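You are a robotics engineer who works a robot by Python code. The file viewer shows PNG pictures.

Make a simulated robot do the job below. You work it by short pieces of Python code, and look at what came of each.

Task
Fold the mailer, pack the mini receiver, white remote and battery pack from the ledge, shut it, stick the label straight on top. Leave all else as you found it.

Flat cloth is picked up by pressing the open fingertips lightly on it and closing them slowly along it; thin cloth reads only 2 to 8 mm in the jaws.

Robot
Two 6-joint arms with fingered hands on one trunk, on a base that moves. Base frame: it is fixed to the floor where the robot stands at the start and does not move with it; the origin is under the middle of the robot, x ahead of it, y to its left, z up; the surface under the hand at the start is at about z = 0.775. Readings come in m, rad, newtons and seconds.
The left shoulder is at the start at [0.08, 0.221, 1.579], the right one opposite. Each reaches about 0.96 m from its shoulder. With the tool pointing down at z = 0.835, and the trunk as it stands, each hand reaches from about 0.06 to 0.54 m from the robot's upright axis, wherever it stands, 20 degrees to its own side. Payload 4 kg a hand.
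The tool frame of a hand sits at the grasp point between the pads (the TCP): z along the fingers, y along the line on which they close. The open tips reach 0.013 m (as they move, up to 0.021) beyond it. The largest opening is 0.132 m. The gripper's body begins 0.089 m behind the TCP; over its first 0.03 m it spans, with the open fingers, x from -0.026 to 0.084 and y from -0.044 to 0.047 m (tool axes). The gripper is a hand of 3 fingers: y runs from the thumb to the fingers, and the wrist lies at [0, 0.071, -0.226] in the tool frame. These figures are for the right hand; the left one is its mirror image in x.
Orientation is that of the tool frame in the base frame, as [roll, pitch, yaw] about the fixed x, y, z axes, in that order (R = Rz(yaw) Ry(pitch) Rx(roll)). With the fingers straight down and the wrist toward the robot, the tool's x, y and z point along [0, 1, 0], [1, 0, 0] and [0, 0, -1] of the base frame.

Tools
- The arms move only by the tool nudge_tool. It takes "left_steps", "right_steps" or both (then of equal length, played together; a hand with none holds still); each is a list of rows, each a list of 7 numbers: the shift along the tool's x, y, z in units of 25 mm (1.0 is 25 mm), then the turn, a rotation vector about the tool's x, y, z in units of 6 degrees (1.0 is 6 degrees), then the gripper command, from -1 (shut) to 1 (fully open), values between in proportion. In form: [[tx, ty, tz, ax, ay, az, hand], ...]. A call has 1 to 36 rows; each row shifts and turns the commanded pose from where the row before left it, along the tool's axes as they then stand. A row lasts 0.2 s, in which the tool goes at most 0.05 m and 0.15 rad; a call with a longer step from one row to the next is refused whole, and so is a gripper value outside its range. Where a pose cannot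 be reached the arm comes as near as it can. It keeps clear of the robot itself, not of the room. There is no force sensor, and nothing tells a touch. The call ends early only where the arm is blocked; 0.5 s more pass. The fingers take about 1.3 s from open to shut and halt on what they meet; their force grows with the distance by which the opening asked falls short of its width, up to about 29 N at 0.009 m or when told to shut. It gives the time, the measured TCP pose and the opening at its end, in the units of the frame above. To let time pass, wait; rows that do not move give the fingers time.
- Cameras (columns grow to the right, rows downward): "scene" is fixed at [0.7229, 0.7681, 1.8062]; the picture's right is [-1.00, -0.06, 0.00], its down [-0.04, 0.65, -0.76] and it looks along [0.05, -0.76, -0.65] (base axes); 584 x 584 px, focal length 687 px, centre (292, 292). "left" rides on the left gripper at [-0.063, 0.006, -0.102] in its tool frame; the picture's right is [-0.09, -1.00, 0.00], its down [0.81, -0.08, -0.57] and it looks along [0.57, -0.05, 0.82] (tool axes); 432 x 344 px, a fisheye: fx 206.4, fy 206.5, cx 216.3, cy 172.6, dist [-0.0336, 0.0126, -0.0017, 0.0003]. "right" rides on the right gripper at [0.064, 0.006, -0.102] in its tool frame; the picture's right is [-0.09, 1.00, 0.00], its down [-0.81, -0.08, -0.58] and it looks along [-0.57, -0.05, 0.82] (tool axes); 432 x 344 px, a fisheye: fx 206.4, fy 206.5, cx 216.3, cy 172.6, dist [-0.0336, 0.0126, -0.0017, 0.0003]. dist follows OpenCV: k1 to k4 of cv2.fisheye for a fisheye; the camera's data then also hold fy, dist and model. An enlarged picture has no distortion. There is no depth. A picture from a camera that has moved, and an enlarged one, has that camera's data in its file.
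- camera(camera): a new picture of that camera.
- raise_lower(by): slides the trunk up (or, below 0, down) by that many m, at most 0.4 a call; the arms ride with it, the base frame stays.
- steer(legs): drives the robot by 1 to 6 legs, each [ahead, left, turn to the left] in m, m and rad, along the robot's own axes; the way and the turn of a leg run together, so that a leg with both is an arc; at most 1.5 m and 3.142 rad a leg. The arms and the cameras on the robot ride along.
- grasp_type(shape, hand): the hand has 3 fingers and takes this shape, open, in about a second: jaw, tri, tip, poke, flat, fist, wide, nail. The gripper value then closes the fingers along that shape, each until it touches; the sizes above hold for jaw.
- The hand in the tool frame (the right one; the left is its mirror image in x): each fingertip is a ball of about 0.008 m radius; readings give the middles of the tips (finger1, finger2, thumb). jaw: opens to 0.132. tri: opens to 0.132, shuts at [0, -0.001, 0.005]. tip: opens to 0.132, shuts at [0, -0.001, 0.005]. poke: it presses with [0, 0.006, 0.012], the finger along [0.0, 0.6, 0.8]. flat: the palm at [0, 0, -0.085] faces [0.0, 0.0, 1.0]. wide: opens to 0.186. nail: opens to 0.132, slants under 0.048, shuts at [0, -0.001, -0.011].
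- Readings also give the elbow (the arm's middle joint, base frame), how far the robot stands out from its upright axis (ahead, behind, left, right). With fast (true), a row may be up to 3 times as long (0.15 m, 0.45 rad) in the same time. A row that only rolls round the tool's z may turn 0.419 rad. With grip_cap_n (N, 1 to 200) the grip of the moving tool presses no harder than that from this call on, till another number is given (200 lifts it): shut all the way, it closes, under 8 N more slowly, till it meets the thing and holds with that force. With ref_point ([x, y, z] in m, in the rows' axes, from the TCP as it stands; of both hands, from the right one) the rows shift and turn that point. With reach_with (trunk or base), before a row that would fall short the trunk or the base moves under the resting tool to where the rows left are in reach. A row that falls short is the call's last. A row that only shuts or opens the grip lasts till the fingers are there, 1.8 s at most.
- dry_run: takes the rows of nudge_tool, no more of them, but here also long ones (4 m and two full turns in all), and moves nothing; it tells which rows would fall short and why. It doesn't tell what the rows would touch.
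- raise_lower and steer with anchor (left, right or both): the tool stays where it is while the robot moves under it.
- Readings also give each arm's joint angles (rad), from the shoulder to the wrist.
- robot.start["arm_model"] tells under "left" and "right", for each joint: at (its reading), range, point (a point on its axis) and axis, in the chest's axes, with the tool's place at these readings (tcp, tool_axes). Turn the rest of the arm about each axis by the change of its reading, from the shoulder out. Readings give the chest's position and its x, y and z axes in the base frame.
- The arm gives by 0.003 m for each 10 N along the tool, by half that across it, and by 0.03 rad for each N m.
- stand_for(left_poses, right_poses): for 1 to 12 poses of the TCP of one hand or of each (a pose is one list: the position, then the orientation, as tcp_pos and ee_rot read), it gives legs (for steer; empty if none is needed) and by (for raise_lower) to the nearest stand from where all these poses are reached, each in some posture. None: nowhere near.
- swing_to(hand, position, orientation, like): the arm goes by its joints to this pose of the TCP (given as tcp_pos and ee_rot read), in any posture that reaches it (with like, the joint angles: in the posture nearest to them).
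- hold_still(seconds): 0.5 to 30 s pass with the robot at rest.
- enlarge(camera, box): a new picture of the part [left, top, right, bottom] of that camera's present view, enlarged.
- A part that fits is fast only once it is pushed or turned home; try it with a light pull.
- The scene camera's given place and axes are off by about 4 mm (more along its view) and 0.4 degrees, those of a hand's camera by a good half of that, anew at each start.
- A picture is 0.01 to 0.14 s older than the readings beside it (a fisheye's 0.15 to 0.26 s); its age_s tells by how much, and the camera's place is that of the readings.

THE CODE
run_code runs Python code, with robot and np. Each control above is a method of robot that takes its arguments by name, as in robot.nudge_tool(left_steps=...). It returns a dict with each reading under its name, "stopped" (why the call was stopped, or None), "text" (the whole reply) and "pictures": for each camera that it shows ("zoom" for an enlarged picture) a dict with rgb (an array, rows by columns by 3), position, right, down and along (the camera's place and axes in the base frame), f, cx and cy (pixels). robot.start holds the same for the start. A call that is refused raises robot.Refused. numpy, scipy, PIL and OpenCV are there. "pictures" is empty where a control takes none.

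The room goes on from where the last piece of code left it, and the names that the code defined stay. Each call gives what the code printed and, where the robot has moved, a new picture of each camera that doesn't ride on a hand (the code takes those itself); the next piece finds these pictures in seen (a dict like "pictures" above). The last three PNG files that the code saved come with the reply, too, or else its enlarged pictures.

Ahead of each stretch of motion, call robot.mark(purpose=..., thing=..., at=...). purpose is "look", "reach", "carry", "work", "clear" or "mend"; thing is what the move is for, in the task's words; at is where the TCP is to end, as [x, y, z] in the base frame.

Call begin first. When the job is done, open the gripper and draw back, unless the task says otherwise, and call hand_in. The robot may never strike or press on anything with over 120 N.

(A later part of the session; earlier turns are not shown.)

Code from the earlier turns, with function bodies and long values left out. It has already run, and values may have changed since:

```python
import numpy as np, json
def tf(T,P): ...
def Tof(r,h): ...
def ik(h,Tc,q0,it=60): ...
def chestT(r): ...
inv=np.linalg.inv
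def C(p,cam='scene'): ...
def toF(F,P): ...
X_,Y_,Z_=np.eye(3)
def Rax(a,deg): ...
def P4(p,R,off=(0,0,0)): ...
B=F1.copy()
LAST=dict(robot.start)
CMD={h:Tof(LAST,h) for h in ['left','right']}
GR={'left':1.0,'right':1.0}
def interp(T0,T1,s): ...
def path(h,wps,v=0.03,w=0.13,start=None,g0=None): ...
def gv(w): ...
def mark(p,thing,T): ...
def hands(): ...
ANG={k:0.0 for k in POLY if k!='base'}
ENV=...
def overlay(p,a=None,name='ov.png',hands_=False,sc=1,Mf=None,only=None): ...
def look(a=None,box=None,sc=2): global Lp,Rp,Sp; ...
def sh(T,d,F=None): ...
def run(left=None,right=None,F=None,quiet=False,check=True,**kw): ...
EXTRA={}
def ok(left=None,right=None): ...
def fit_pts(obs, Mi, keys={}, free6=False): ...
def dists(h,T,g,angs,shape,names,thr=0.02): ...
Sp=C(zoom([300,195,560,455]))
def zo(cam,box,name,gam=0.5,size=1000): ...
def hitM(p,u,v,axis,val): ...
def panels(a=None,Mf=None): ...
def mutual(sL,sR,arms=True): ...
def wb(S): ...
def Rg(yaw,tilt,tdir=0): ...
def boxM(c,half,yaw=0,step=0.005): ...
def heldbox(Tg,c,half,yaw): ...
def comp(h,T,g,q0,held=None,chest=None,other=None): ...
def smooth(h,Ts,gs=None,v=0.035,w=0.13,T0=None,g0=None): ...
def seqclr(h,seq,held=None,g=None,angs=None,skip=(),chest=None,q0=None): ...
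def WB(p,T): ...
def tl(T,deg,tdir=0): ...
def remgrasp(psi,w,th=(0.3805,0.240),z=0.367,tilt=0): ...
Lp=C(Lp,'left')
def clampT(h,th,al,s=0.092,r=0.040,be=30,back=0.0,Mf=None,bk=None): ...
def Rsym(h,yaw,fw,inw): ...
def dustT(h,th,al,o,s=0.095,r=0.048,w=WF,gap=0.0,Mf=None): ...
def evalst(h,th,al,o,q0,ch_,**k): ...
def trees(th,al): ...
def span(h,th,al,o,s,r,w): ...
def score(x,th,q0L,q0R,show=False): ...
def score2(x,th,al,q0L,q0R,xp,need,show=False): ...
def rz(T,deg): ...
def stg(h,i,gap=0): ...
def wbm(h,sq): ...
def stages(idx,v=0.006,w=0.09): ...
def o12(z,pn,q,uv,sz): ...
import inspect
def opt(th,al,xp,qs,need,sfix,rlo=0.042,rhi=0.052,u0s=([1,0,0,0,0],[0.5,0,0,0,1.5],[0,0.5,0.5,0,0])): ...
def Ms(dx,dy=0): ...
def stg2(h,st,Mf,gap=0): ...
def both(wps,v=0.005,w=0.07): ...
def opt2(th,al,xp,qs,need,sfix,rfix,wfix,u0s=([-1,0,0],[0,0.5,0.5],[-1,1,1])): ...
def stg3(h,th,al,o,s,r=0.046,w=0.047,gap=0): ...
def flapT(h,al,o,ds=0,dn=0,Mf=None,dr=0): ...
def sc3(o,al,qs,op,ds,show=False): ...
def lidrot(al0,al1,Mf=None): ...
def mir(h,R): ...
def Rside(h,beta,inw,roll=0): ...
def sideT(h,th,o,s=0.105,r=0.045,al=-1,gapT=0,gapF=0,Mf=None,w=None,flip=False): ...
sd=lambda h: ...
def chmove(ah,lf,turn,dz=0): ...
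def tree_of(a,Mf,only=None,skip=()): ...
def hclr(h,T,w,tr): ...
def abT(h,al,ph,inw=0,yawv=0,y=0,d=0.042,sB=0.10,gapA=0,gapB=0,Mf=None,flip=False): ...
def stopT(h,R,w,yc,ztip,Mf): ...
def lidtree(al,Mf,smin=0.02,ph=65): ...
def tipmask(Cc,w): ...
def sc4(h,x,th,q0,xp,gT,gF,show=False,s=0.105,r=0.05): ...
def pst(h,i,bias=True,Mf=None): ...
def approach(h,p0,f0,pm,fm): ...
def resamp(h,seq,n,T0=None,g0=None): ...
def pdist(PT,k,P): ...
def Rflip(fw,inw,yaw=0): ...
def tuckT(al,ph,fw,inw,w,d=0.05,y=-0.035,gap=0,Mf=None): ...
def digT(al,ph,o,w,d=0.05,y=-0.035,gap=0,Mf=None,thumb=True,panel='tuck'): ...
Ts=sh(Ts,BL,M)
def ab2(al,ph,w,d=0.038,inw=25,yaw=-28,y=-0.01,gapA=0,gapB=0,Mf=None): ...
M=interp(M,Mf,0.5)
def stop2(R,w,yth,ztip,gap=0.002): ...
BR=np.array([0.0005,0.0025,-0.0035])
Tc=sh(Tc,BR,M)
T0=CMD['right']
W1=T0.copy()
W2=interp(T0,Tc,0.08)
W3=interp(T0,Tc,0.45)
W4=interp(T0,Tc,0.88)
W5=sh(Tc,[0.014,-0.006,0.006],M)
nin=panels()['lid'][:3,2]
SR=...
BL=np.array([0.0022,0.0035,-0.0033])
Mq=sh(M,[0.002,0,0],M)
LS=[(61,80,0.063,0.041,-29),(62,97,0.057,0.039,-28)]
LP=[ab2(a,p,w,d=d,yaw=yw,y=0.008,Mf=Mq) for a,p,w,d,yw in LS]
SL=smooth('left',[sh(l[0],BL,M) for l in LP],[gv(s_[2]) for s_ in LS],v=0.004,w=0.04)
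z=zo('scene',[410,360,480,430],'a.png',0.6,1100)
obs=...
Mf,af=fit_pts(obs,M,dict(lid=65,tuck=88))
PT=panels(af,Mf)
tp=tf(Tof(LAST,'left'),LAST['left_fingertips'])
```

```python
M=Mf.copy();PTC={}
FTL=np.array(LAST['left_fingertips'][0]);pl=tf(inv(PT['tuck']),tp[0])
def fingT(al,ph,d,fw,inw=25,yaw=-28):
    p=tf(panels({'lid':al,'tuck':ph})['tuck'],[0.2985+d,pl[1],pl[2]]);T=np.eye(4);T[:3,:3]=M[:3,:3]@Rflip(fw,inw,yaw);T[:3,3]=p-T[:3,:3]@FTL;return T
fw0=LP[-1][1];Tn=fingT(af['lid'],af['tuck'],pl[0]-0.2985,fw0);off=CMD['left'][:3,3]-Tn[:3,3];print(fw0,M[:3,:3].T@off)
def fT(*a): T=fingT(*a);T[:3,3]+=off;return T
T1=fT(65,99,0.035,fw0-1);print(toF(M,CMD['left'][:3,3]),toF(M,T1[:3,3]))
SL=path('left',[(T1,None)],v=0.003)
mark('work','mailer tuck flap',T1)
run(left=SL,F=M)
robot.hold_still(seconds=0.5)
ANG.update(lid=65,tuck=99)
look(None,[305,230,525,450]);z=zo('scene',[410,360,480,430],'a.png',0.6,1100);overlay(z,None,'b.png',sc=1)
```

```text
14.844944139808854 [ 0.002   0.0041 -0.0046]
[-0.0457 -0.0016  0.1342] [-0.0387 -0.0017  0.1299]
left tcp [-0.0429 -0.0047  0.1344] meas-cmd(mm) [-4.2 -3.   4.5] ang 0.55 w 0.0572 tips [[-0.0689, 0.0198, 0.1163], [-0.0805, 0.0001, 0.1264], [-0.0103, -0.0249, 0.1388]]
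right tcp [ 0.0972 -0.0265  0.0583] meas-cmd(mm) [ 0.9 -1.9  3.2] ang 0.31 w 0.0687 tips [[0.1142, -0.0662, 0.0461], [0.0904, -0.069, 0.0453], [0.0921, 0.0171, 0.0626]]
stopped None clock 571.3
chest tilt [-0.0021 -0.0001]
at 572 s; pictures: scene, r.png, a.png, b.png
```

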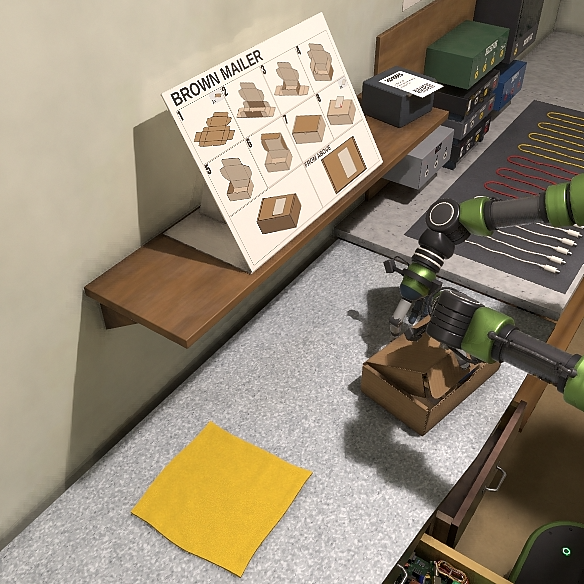

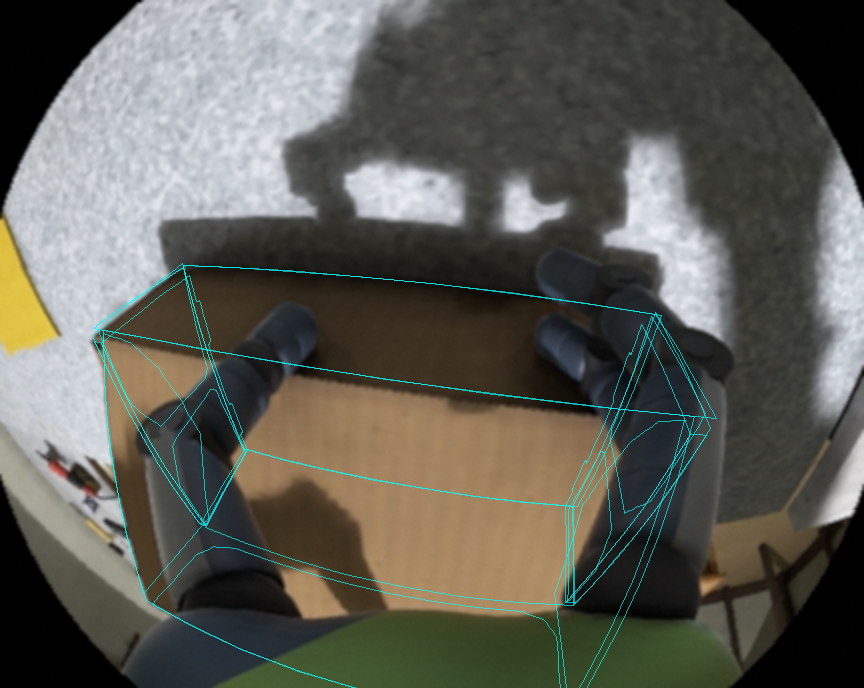

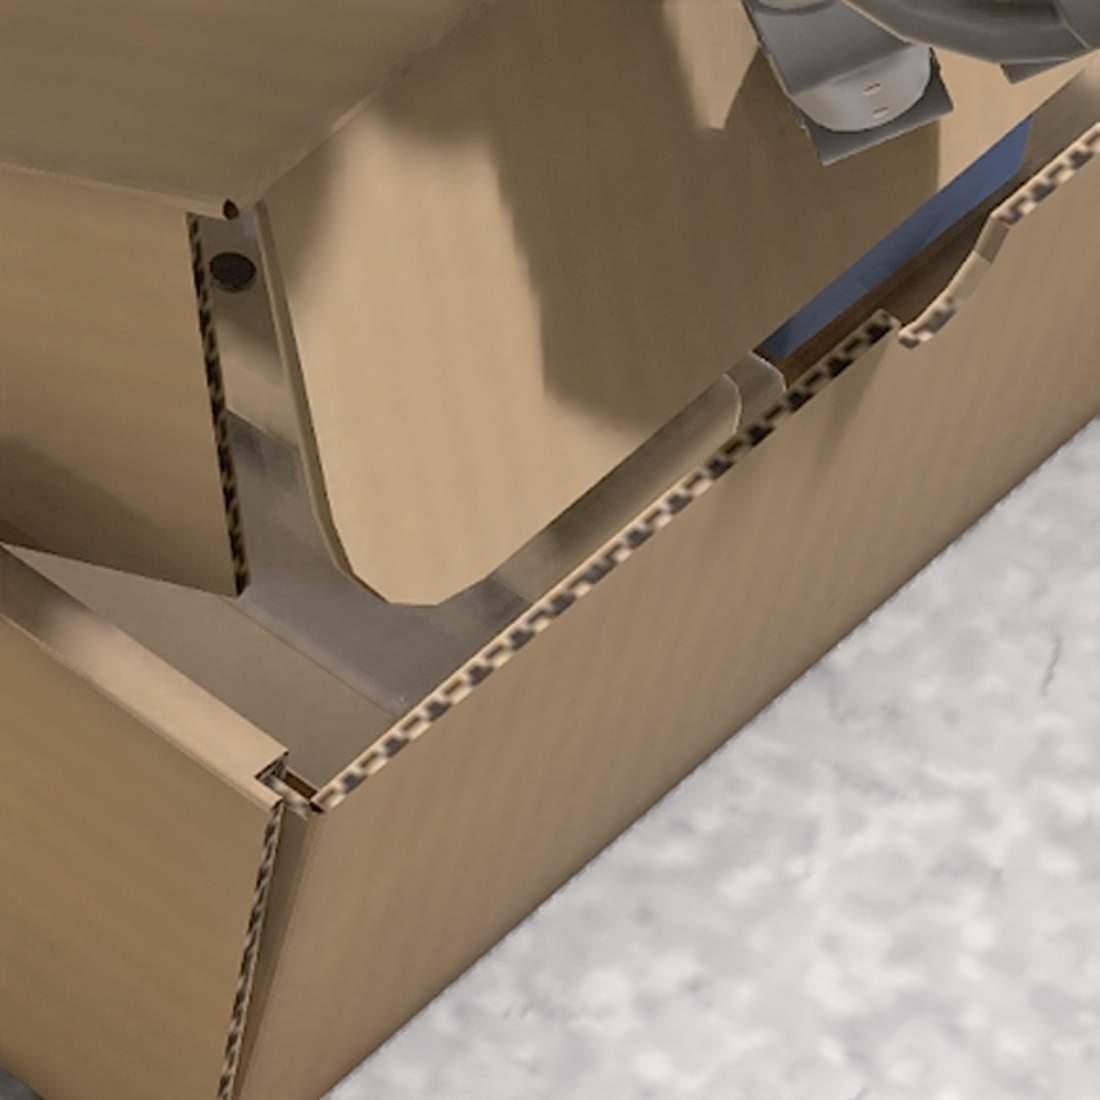

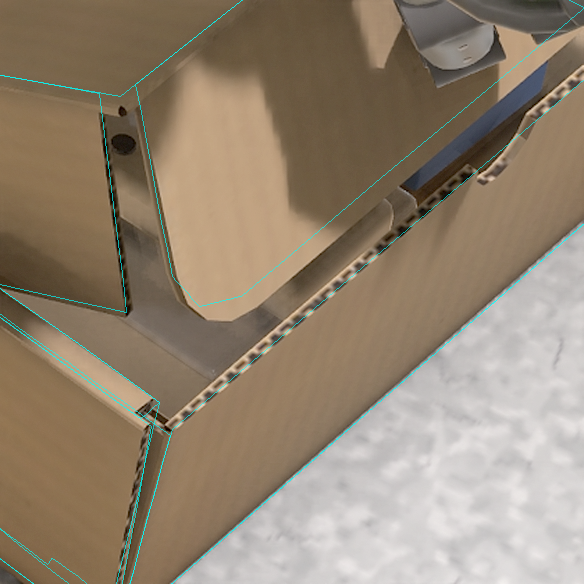

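```python
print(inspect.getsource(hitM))
k_=z['rgb'].shape[1]/1100
for nm,uv,zz in (('remote top',(728,378),0.039),('receiver top',(780,368),0.023)):
    print(nm,hitM(z,(uv[0]*k_,uv[1]*k_),zz))
off=off+M[:3,:3]@np.array([0.0005,0,0])
Ts=[fT(70,99,0.035,fw0+1),fT(75.5,98.5,0.035,fw0+5)]
for T,a in zip(Ts,(70,75.5)):
    Tm=sh(T,[-0.004,-0.003,0.0045],M);print(toF(M,T[:3,3]),list(dists('left',Tm,GR['left'],{'lid':a,'tuck':97},None,['lid','front','tuck'],0.03).items())[:7])
SL=smooth('left',Ts,v=0.004,w=0.04);print(len(SL))
mark('work','mailer lid',Ts[-1])
run(left=SL,F=M)
robot.hold_still(seconds=0.5)
ANG.update(lid=76,tuck=96)
look(None,[305,230,525,450]);z=zo('scene',[410,360,480,430],'a.png',0.6,1100);overlay(z,None,'b.png',sc=1)
```

```text
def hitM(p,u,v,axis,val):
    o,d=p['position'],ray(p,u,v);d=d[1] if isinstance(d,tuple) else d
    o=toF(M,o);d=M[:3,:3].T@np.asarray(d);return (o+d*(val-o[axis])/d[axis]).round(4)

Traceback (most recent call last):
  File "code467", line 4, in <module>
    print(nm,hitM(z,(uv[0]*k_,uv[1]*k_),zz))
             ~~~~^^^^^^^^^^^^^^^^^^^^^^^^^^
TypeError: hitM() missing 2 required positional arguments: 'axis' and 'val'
at 572 s; pictures: none, as the robot has not moved
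```

```python
for nm,uv,zz in (('remote top',(728,378),0.039),('receiver top',(780,368),0.023)):
    print(nm,hitM(z,uv[0]*k_,uv[1]*k_,2,zz))
off=off+M[:3,:3]@np.array([0.0005,0,0])
Ts=[fT(70,99,0.035,fw0+1),fT(75.5,98.5,0.035,fw0+5)]
for T,a in zip(Ts,(70,75.5)):
    Tm=sh(T,[-0.004,-0.003,0.0045],M);print(toF(M,T[:3,3]),list(dists('left',Tm,GR['left'],{'lid':a,'tuck':97},None,['lid','front','tuck'],0.03).items())[:7])
SL=smooth('left',Ts,v=0.004,w=0.04);print(len(SL))
```

```text
remote top [-0.0572  0.0061  0.039 ]
receiver top [-0.0535 -0.0135  0.023 ]
[-0.0419 -0.0014  0.118 ] [('ftipB-tuck', -1), ('nailB-tuck', 2), ('ttip-lid', 5), ('nail-lid', 6), ('f2B-tuck', 10), ('ftipA-tuck', 13), ('nailA-tuck', 16)]
[-0.0456 -0.0007  0.1058] [('ftipB-tuck', -1), ('nailB-tuck', 2), ('ttip-lid', 5), ('nail-lid', 6), ('nailB-front', 8), ('f2B-tuck', 10), ('ftipB-front', 10)]
7
at 572 s; pictures: none, as the robot has not moved
```

```python
mark('work','mailer lid',Ts[-1])
run(left=SL,F=M)
robot.hold_still(seconds=0.5)
ANG.update(lid=76,tuck=96)
look(None,[305,230,525,450]);z=zo('scene',[410,360,480,430],'a.png',0.6,1100);overlay(z,None,'b.png',sc=1);overlay(Lp,None,'l.png',sc=2)
```

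```text
left tcp [-0.0482 -0.0027  0.11  ] meas-cmd(mm) [-2.6 -2.   4.2] ang 0.71 w 0.0568 tips [[-0.0721, 0.0192, 0.0891], [-0.085, 0.0017, 0.0985], [-0.0163, -0.0227, 0.1183]]
right tcp [ 0.0973 -0.0267  0.0584] meas-cmd(mm) [ 1.1 -2.2  3.3] ang 0.31 w 0.0701 tips [[0.1143, -0.0665, 0.0462], [0.0917, -0.0695, 0.045], [0.0922, 0.0168, 0.0627]]
stopped None clock 573.9
chest tilt [-0.0021 -0.0002]
at 574 s; pictures: scene, a.png, b.png, l.png
```

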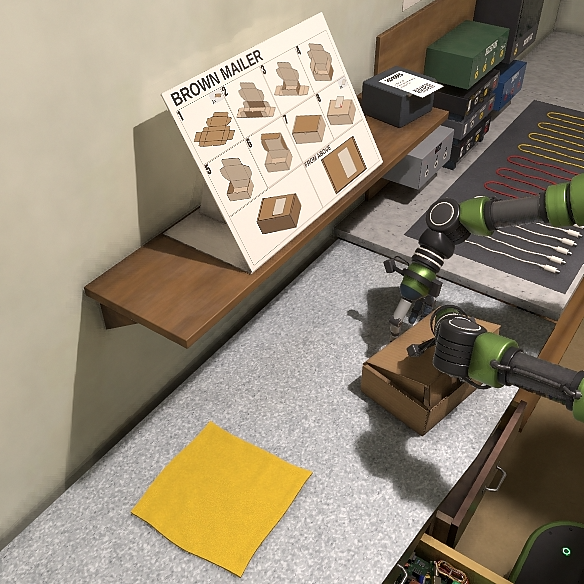

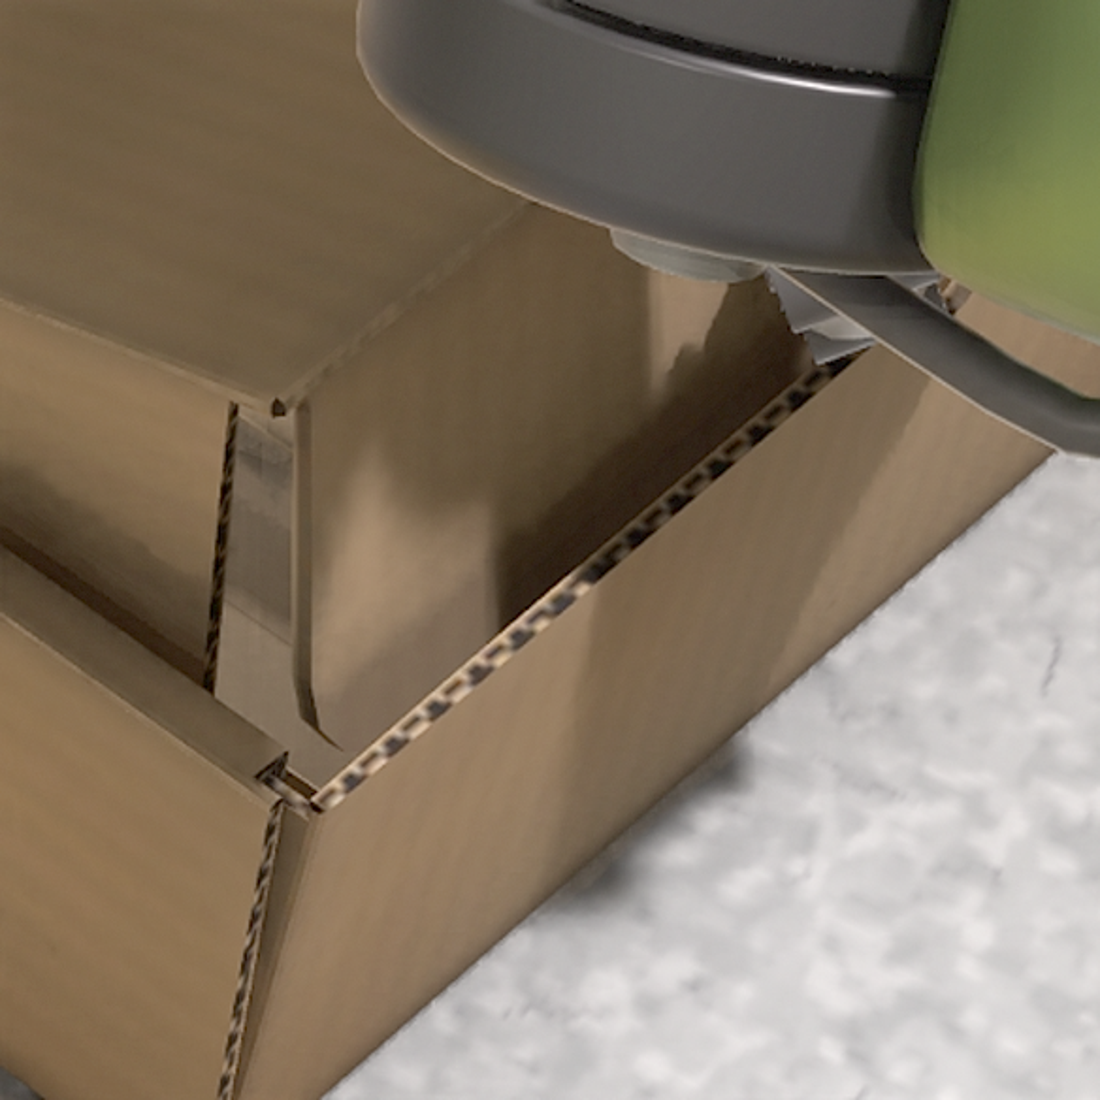

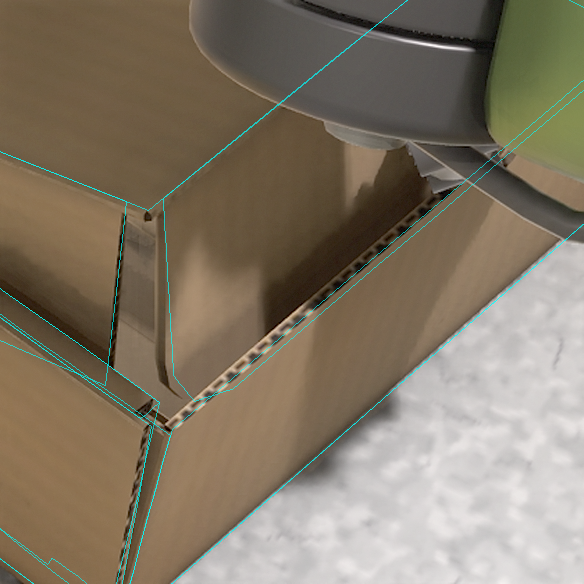

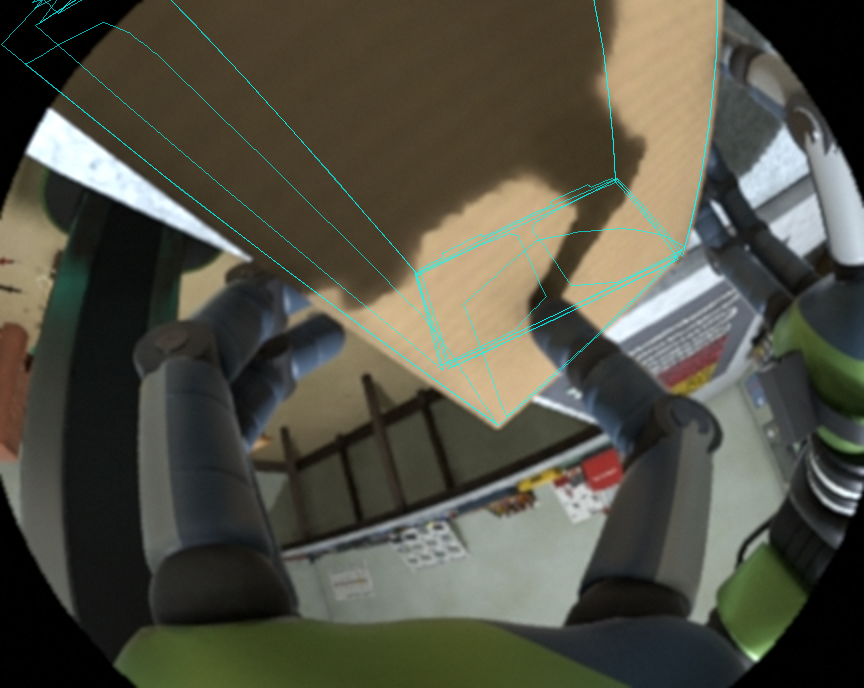

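```python
BL=np.array([0.0025,0.0025,-0.0042])
CL=[(76.5,0.109,16,0.066),(79,0.111,11,0.078),(85,0.113,8,0.084),(94,0.114,8,0.084)]
Ts=[]
for a,s_,fw,w in CL:
    T,t,oth=digT(a,92,(fw,25,-28),w,s_,-0.022,panel='lid');Ts.append(sh(T,BL,M));print(a,toF(M,T[:3,3]),round(t,4),round(oth,3),list(dists('left',T,gv(w),{'lid':a,'tuck':92},None,['front','tuck'],0.03).items())[:3])
SL=smooth('left',Ts,[gv(c[3]) for c in CL],v=0.005,w=0.04);print(len(SL),ok(left=SL))
print([(list(dists('left',sh(T,-BL,M),g,None,None,['front'],0.03).items())+[0])[0] for T,g in SL])
print([toF(M,tf(sh(T,-BL,M),[0.012*-1,(g+1)*0.033+0.008,0.005])).round(3).tolist() for T,g in SL[:5]],mutual(SL,[(CMD['right'],GR['right'])]))
```

```text
76.5 [-0.0557 -0.0007  0.1067] 0.0095 0.005 [('nailB-front', 5), ('ftipB-front', 6), ('ftipB-tuck', 6)]
79 [-0.065   0.0023  0.1053] 0.0095 0.022 [('ftipB-front', 16), ('nailB-front', 22), ('ftipB-tuck', 23)]
85 [-0.0731  0.0038  0.0973] 0.0103 0.034 [('ftipB-front', 24), ('ttip-tuck', 29)]
94 [-0.0771  0.0038  0.081 ] 0.0115 0.039 [('f2B-front', 27), ('ftipB-front', 27), ('ttip-tuck', 29)]
['every row is in reach']
10 True
[('nailB-front', 1), ('ftipB-front', 6), ('ftipB-front', 10), ('ftipB-front', 16), ('ftipB-front', 19), ('ftipB-front', 22), ('ftipB-front', 24), ('ftipB-front', 25), ('ftipB-front', 26), ('f2B-front', 27)]
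[[-0.078, 0.022, 0.087], [-0.085, 0.025, 0.086], [-0.093, 0.028, 0.086], [-0.1, 0.031, 0.087], [-0.105, 0.032, 0.085]] [54, 56, 58, 60, 63, 67, 70, 73, 75, 77]
at 574 s; pictures: scene
```

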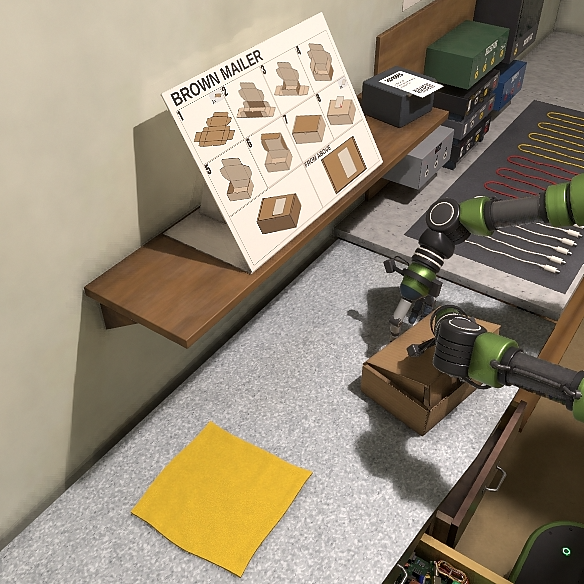

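```python
CL=[(76,0.108,14,0.060),(76.5,0.109,10,0.068),(79,0.111,8,0.078),(85,0.113,8,0.082),(94,0.114,8,0.082)]
Ts=[sh(digT(a,92,(fw,25,-28),w,s_,-0.022,panel='lid')[0],BL,M) for a,s_,fw,w in CL]
SL=smooth('left',Ts,[gv(c[3]) for c in CL],v=0.005,w=0.04);print(len(SL),ok(left=SL))
print([(list(dists('left',sh(T,-BL,M),g,None,None,['front'],0.03).items())+[0])[0] for T,g in SL])
mark('work','mailer lid',Ts[-1])
run(left=SL,F=M)
robot.hold_still(seconds=0.5)
ANG.update(lid=94,tuck=86)
look(None,[305,230,525,450]);z=zo('scene',[350,330,480,460],'a.png',0.6,1100)
```

```text
['every row is in reach']
13 True
[('nailB-front', 7), ('nailB-front', 6), ('nailB-front', 6), ('nailB-front', 10), ('ftipB-front', 15), ('ftipB-front', 18), ('ftipB-front', 20), ('ftipB-front', 21), ('ftipB-front', 22), ('ftipB-front', 23), ('ftipB-front', 23), ('ftipB-front', 25), ('ftipB-front', 25)]
left tcp [-0.0748  0.0015  0.0826] meas-cmd(mm) [-1.1 -4.3  5.5] ang 0.51 w 0.0808 tips [[-0.1113, 0.0319, 0.0667], [-0.1229, 0.0132, 0.0766], [-0.0325, -0.0228, 0.0865]]
right tcp [ 0.0965 -0.0265  0.0582] meas-cmd(mm) [ 0.3 -2.   3.1] ang 0.21 w 0.0699 tips [[0.1137, -0.0662, 0.046], [0.0908, -0.0691, 0.0458], [0.0913, 0.017, 0.0625]]
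stopped None clock 577.6
chest tilt [-0.0023  0.    ]
at 578 s; pictures: scene, l.png, r.png, a.png
```

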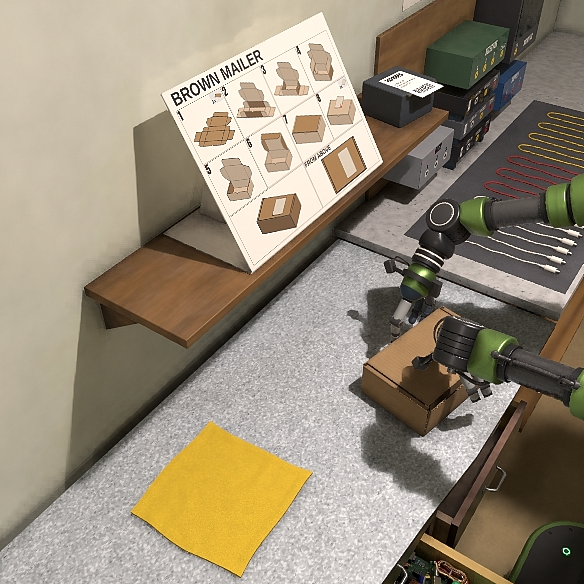

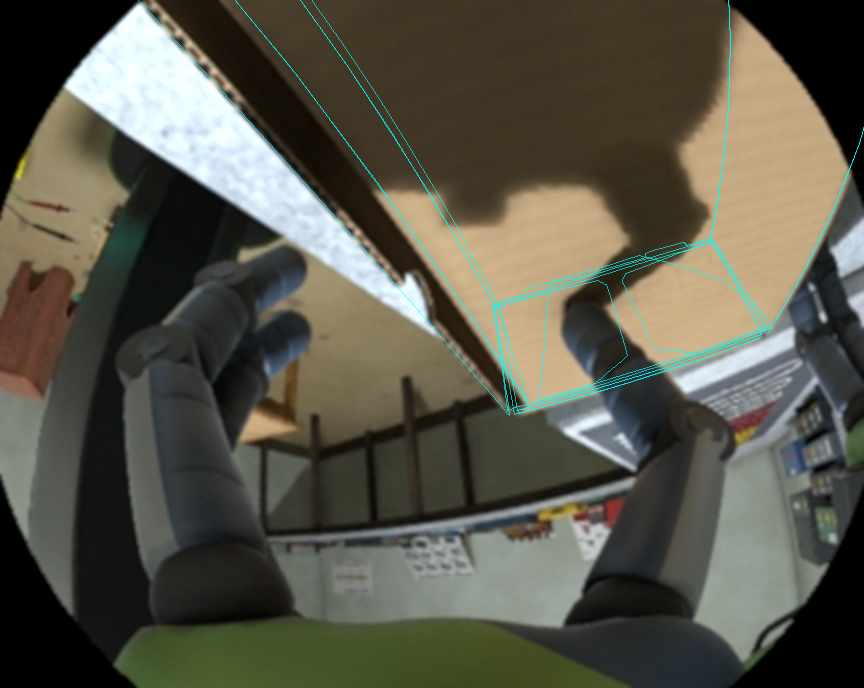

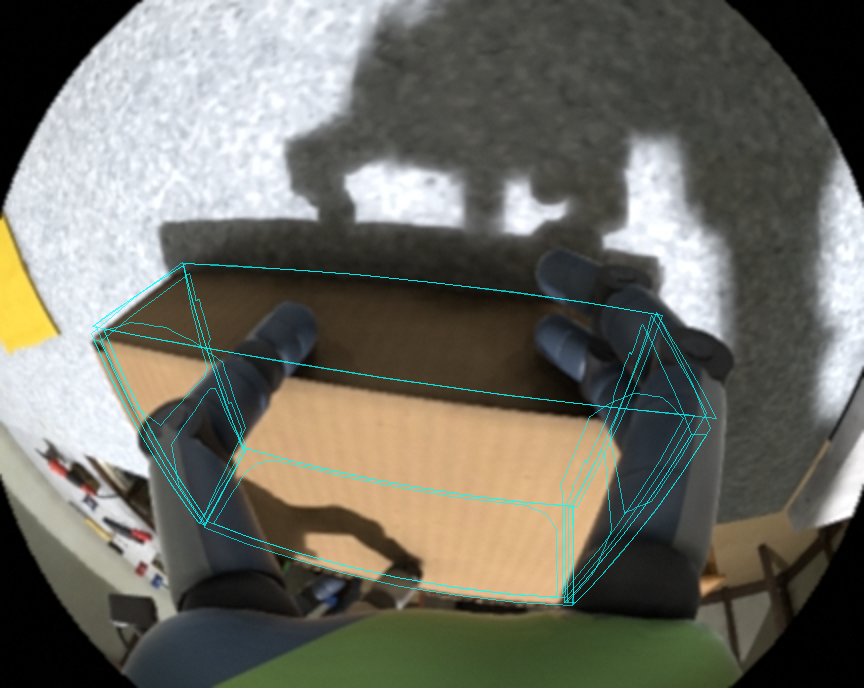

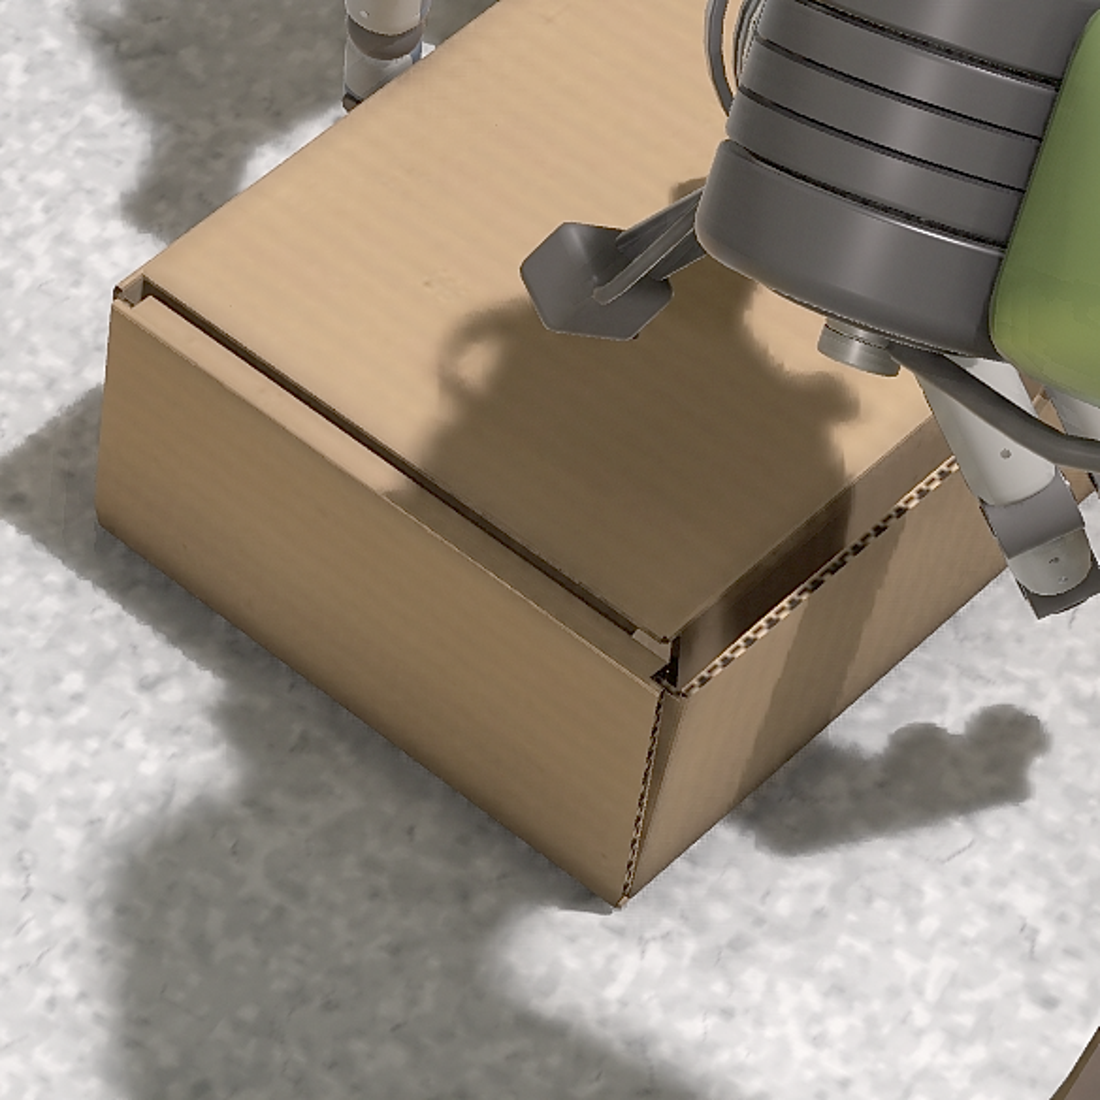

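```python
zb=zo('scene',[295,70,390,200],'a.png',0.9,1000)
zl=zo('scene',[355,55,455,135],'b.png',0.7,1100)
zc=zo('scene',[245,175,320,250],'c.png',0.9,800)
```

```text
at 578 s; pictures: a.png, b.png, c.png
```

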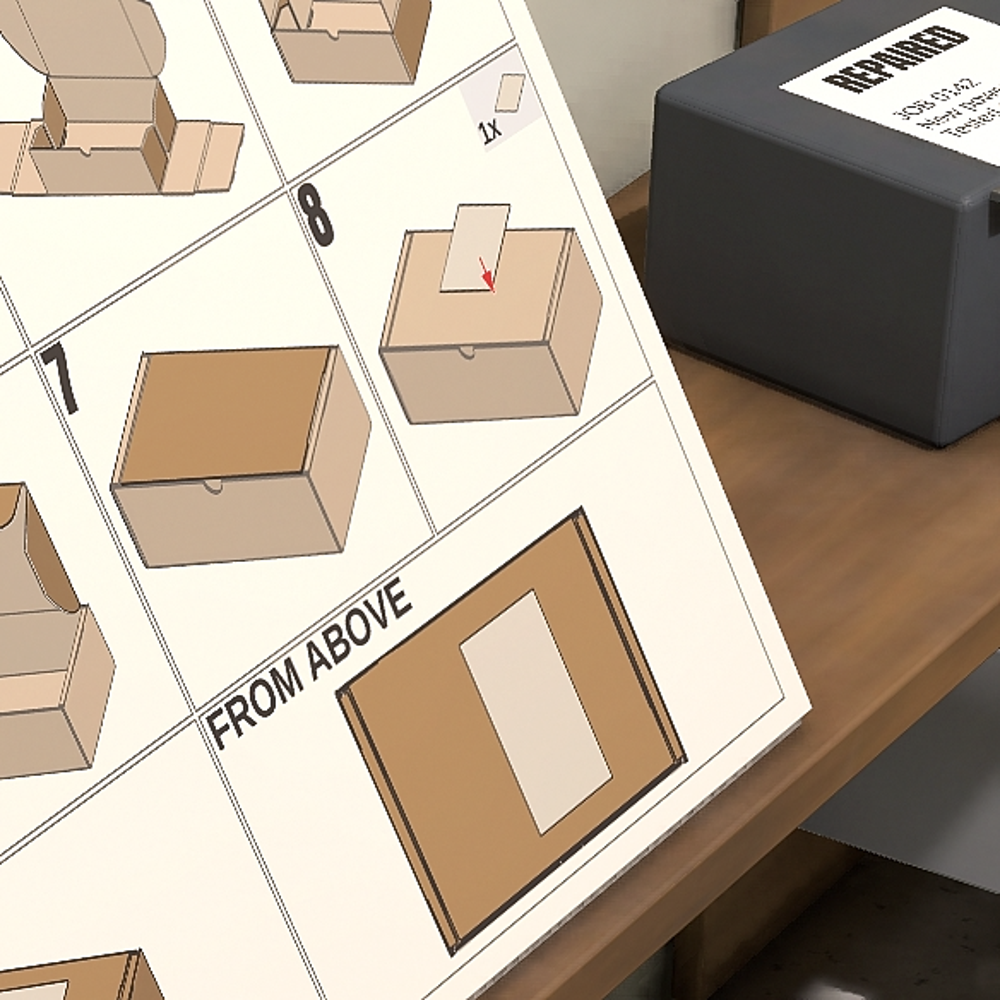

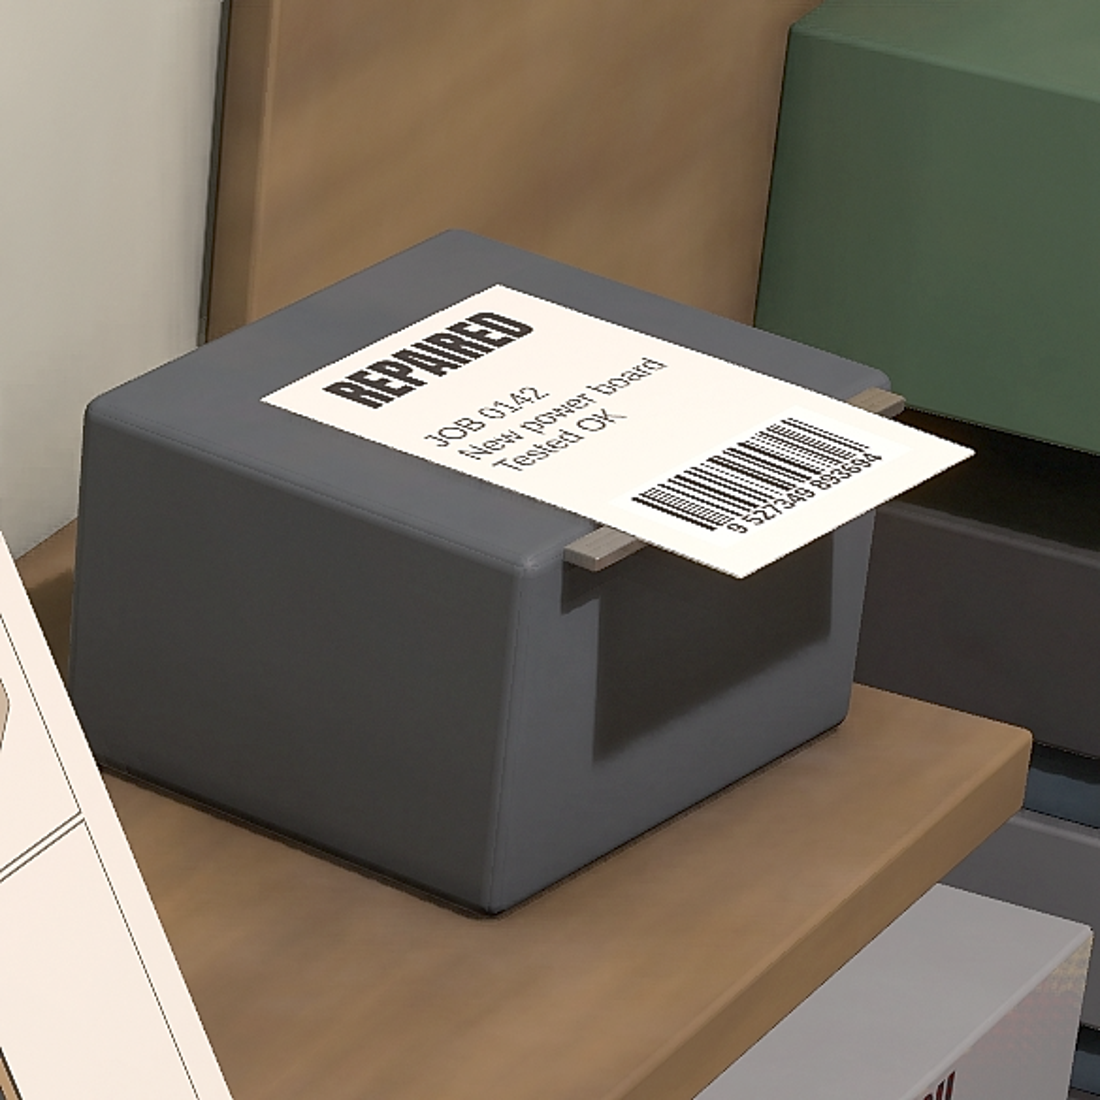

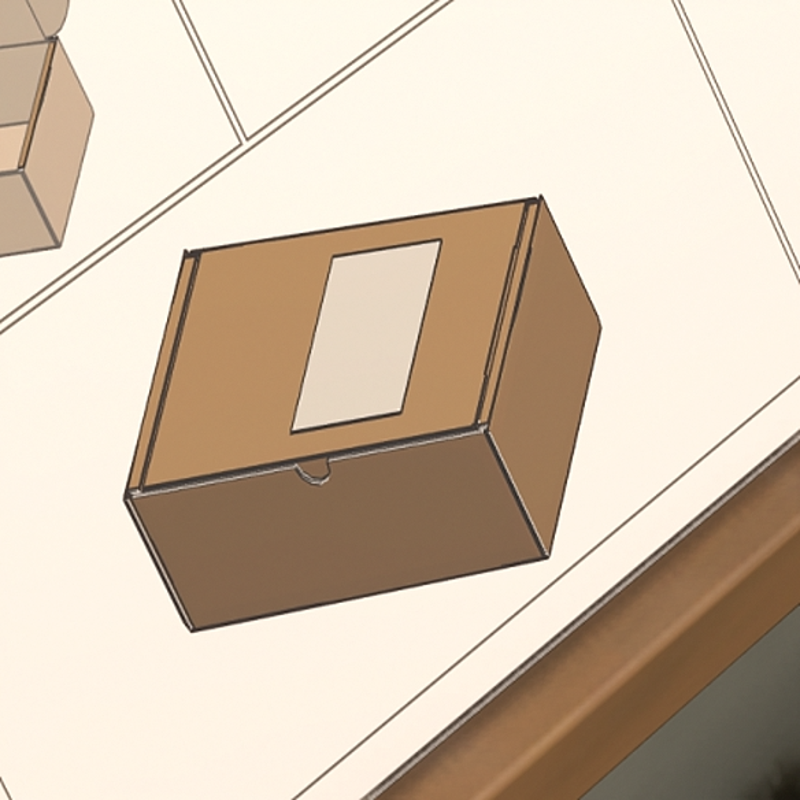

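```python
LB=B@P4([0.1945,-0.4765,0.427],Rax(np.array([0,0,1.]),-9.5))   # middle of the label's near edge
RH=Rax(Y_,-90)@Rg(0,0);print(RH.round(2))
def labT(L,x,dz=0): 
    T=L@P4([x-0.0047,0,dz],RH);return T
Tpre=labT(LB,-0.05);Tpick=labT(LB,0.013)
ch=chestT(LAST)
for T in (Tpre,Tpick):
    for q0_ in ([0.1,-0.1,0,1.6,1.0,-0.5,0.],[0.1,-0.1,0,1.6,0.0,0.3,0.],[0.1,-0.1,0,1.6,-1.0,-0.5,1.5],[0.1,-0.1,0,1.6,2.0,-0.5,-1.5]):
        q,e=ik('right',inv(ch)@T,np.array(q0_),150);print(q.round(2),round(e,4))
print(np.round(LAST['right_joint angles'],2))
T0=CMD['right']
W1=sh(T0,[0.014,-0.012,0.05],M);W1[:3,:3]=interp(T0,Tpre,0.06)[:3,:3]
W2=interp(T0,Tpre,0.45);W2[:3,3]=tf(B,[0.07,-0.30,0.27]);W3=interp(T0,Tpre,0.85);W3[:3,3]=tf(B,[0.10,-0.44,0.405])
SR=smooth('right',[W1,W2,W3,Tpre],[GR['right'],gv(0.05),gv(0.04),gv(0.036)],v=0.03,w=0.12);Q=seqclr('right',SR);print(Q[::2].round(2))
print(ok(right=SR));print(list(ENV),list(EXTRA))
```

```text
[[ 0.  0.  1.]
 [ 1.  0.  0.]
 [ 0.  1. -0.]]
[ 0.18  0.05  0.    1.95  0.02 -1.13 -0.02] 0.0
[ 0.18  0.05  0.    1.95  0.02 -1.13 -0.02] 0.0
[ 0.18  0.05  0.    1.95  0.02 -1.13 -0.02] 0.0
[ 0.18  0.05  0.    1.95  0.02 -1.13 -0.02] 0.0
[ 0.18  0.21  0.    1.74  0.02 -1.08 -0.02] 0.0
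[ 0.18  0.21  0.    1.74  0.02 -1.08 -0.02] 0.0
[ 0.18  0.21  0.    1.74  0.02 -1.08 -0.02] 0.0
[ 0.18  0.21  0.    1.74  0.02 -1.08 -0.02] 0.0
[-0.16  0.5   0.    0.62  0.98 -1.1   1.34]
right 19 rows; max err 0.0000 margins [1.68 1.17 0.5  1.98 0.37 1.5 ] maxstep 0.17 q_end [ 0.18  0.05  0.    1.95  0.02 -1.13 -0.02]
['lid 8', 'lid 29', 'back 50', 'ledge 61', 'ledge 61', 'ledge 70', 'ledge 81', 'ledge 94', 'ledge 90', 'ledge 82', 'ledge 77', 'ledge 75', 'ledge 77', 'ledge 84', 'label 84', 'label 75', 'label 67', 'label 56', 'label 45']
[[-0.17  0.45  0.    0.8   0.88 -1.16  1.42]
 [-0.18  0.36  0.    1.12  0.69 -1.3   1.5 ]
 [-0.19  0.28  0.    1.39  0.52 -1.44  1.47]
 [-0.19  0.21  0.    1.61  0.36 -1.55  1.35]
 [-0.17  0.15  0.    1.77  0.23 -1.62  1.19]
 [-0.14  0.1   0.    1.9   0.11 -1.64  0.98]
 [-0.07  0.06  0.    2.01  0.02 -1.6   0.73]
 [ 0.02  0.03  0.    2.06 -0.02 -1.5   0.47]
 [ 0.12  0.02  0.    2.05 -0.02 -1.34  0.22]
 [ 0.18  0.05  0.    1.95  0.02 -1.13 -0.02]]
['every row is in reach']
True
['ledge', 'rtable', 'drawer'] ['board', 'stand', 'wall', 'printer', 'label', 'recM', 'remM', 'pakM']
at 578 s; pictures: scene
```

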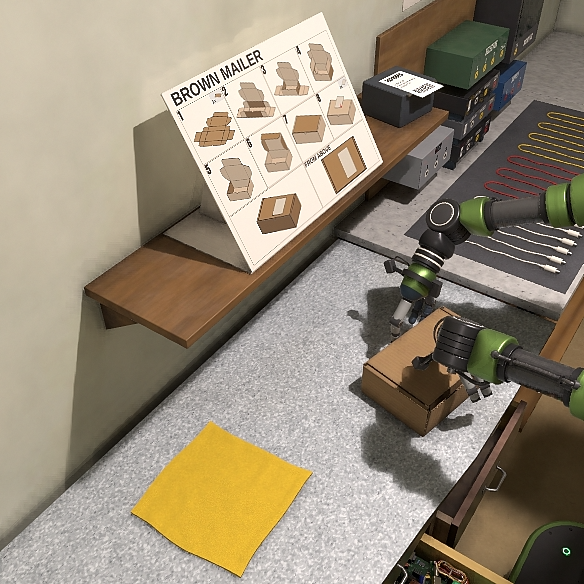

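```python
T0=CMD['left'];Tp=sh(T0,[0,0,-0.0055],M)
mark('work','mailer lid',Tp)
r=run(left=path('left',[(Tp,None)],v=0.003)+[(Tp,GR['left'])]*2,F=M)
za=zo('scene',[350,330,480,460],'a.png',0.6,1100)
Tu=sh(T0,[0,0.004,0.035],M)
mark('clear','mailer lid',Tu)
run(left=path('left',[(Tu,None)],v=0.008),F=M)
robot.hold_still(seconds=1.5)
zb=zo('scene',[350,330,480,460],'b.png',0.6,1100);Lp,Rp=hands();Lp=C(Lp,'left');overlay(Lp,None,'l.png',sc=2)
```

```text
left tcp [-0.0754  0.0032  0.0766] meas-cmd(mm) [-1.7 -2.7  5. ] ang 0.59 w 0.0805 tips [[-0.1118, 0.0335, 0.0606], [-0.1235, 0.0149, 0.0705], [-0.0332, -0.0212, 0.0806]]
right tcp [ 0.0956 -0.026   0.0572] meas-cmd(mm) [-0.6 -1.5  2.1] ang 0.18 w 0.069 tips [[0.1127, -0.0657, 0.045], [0.0899, -0.0686, 0.0447], [0.0905, 0.0175, 0.0615]]
stopped None clock 579.2
chest tilt [-0.0017 -0.0001]
left tcp [-0.0752  0.0061  0.116 ] meas-cmd(mm) [-1.5 -3.7  3.9] ang 0.45 w 0.0818 tips [[-0.112, 0.0362, 0.1004], [-0.1234, 0.0174, 0.1102], [-0.0325, -0.0191, 0.119]]
right tcp [ 0.0959 -0.0259  0.0571] meas-cmd(mm) [-0.3 -1.3  2. ] ang 0.10 w 0.07 tips [[0.113, -0.0656, 0.0449], [0.0902, -0.0684, 0.0446], [0.0907, 0.0176, 0.0614]]
stopped None clock 580.9
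chest tilt [-0.0024 -0.0001]
at 582 s; pictures: scene, a.png, b.png, l.png
```

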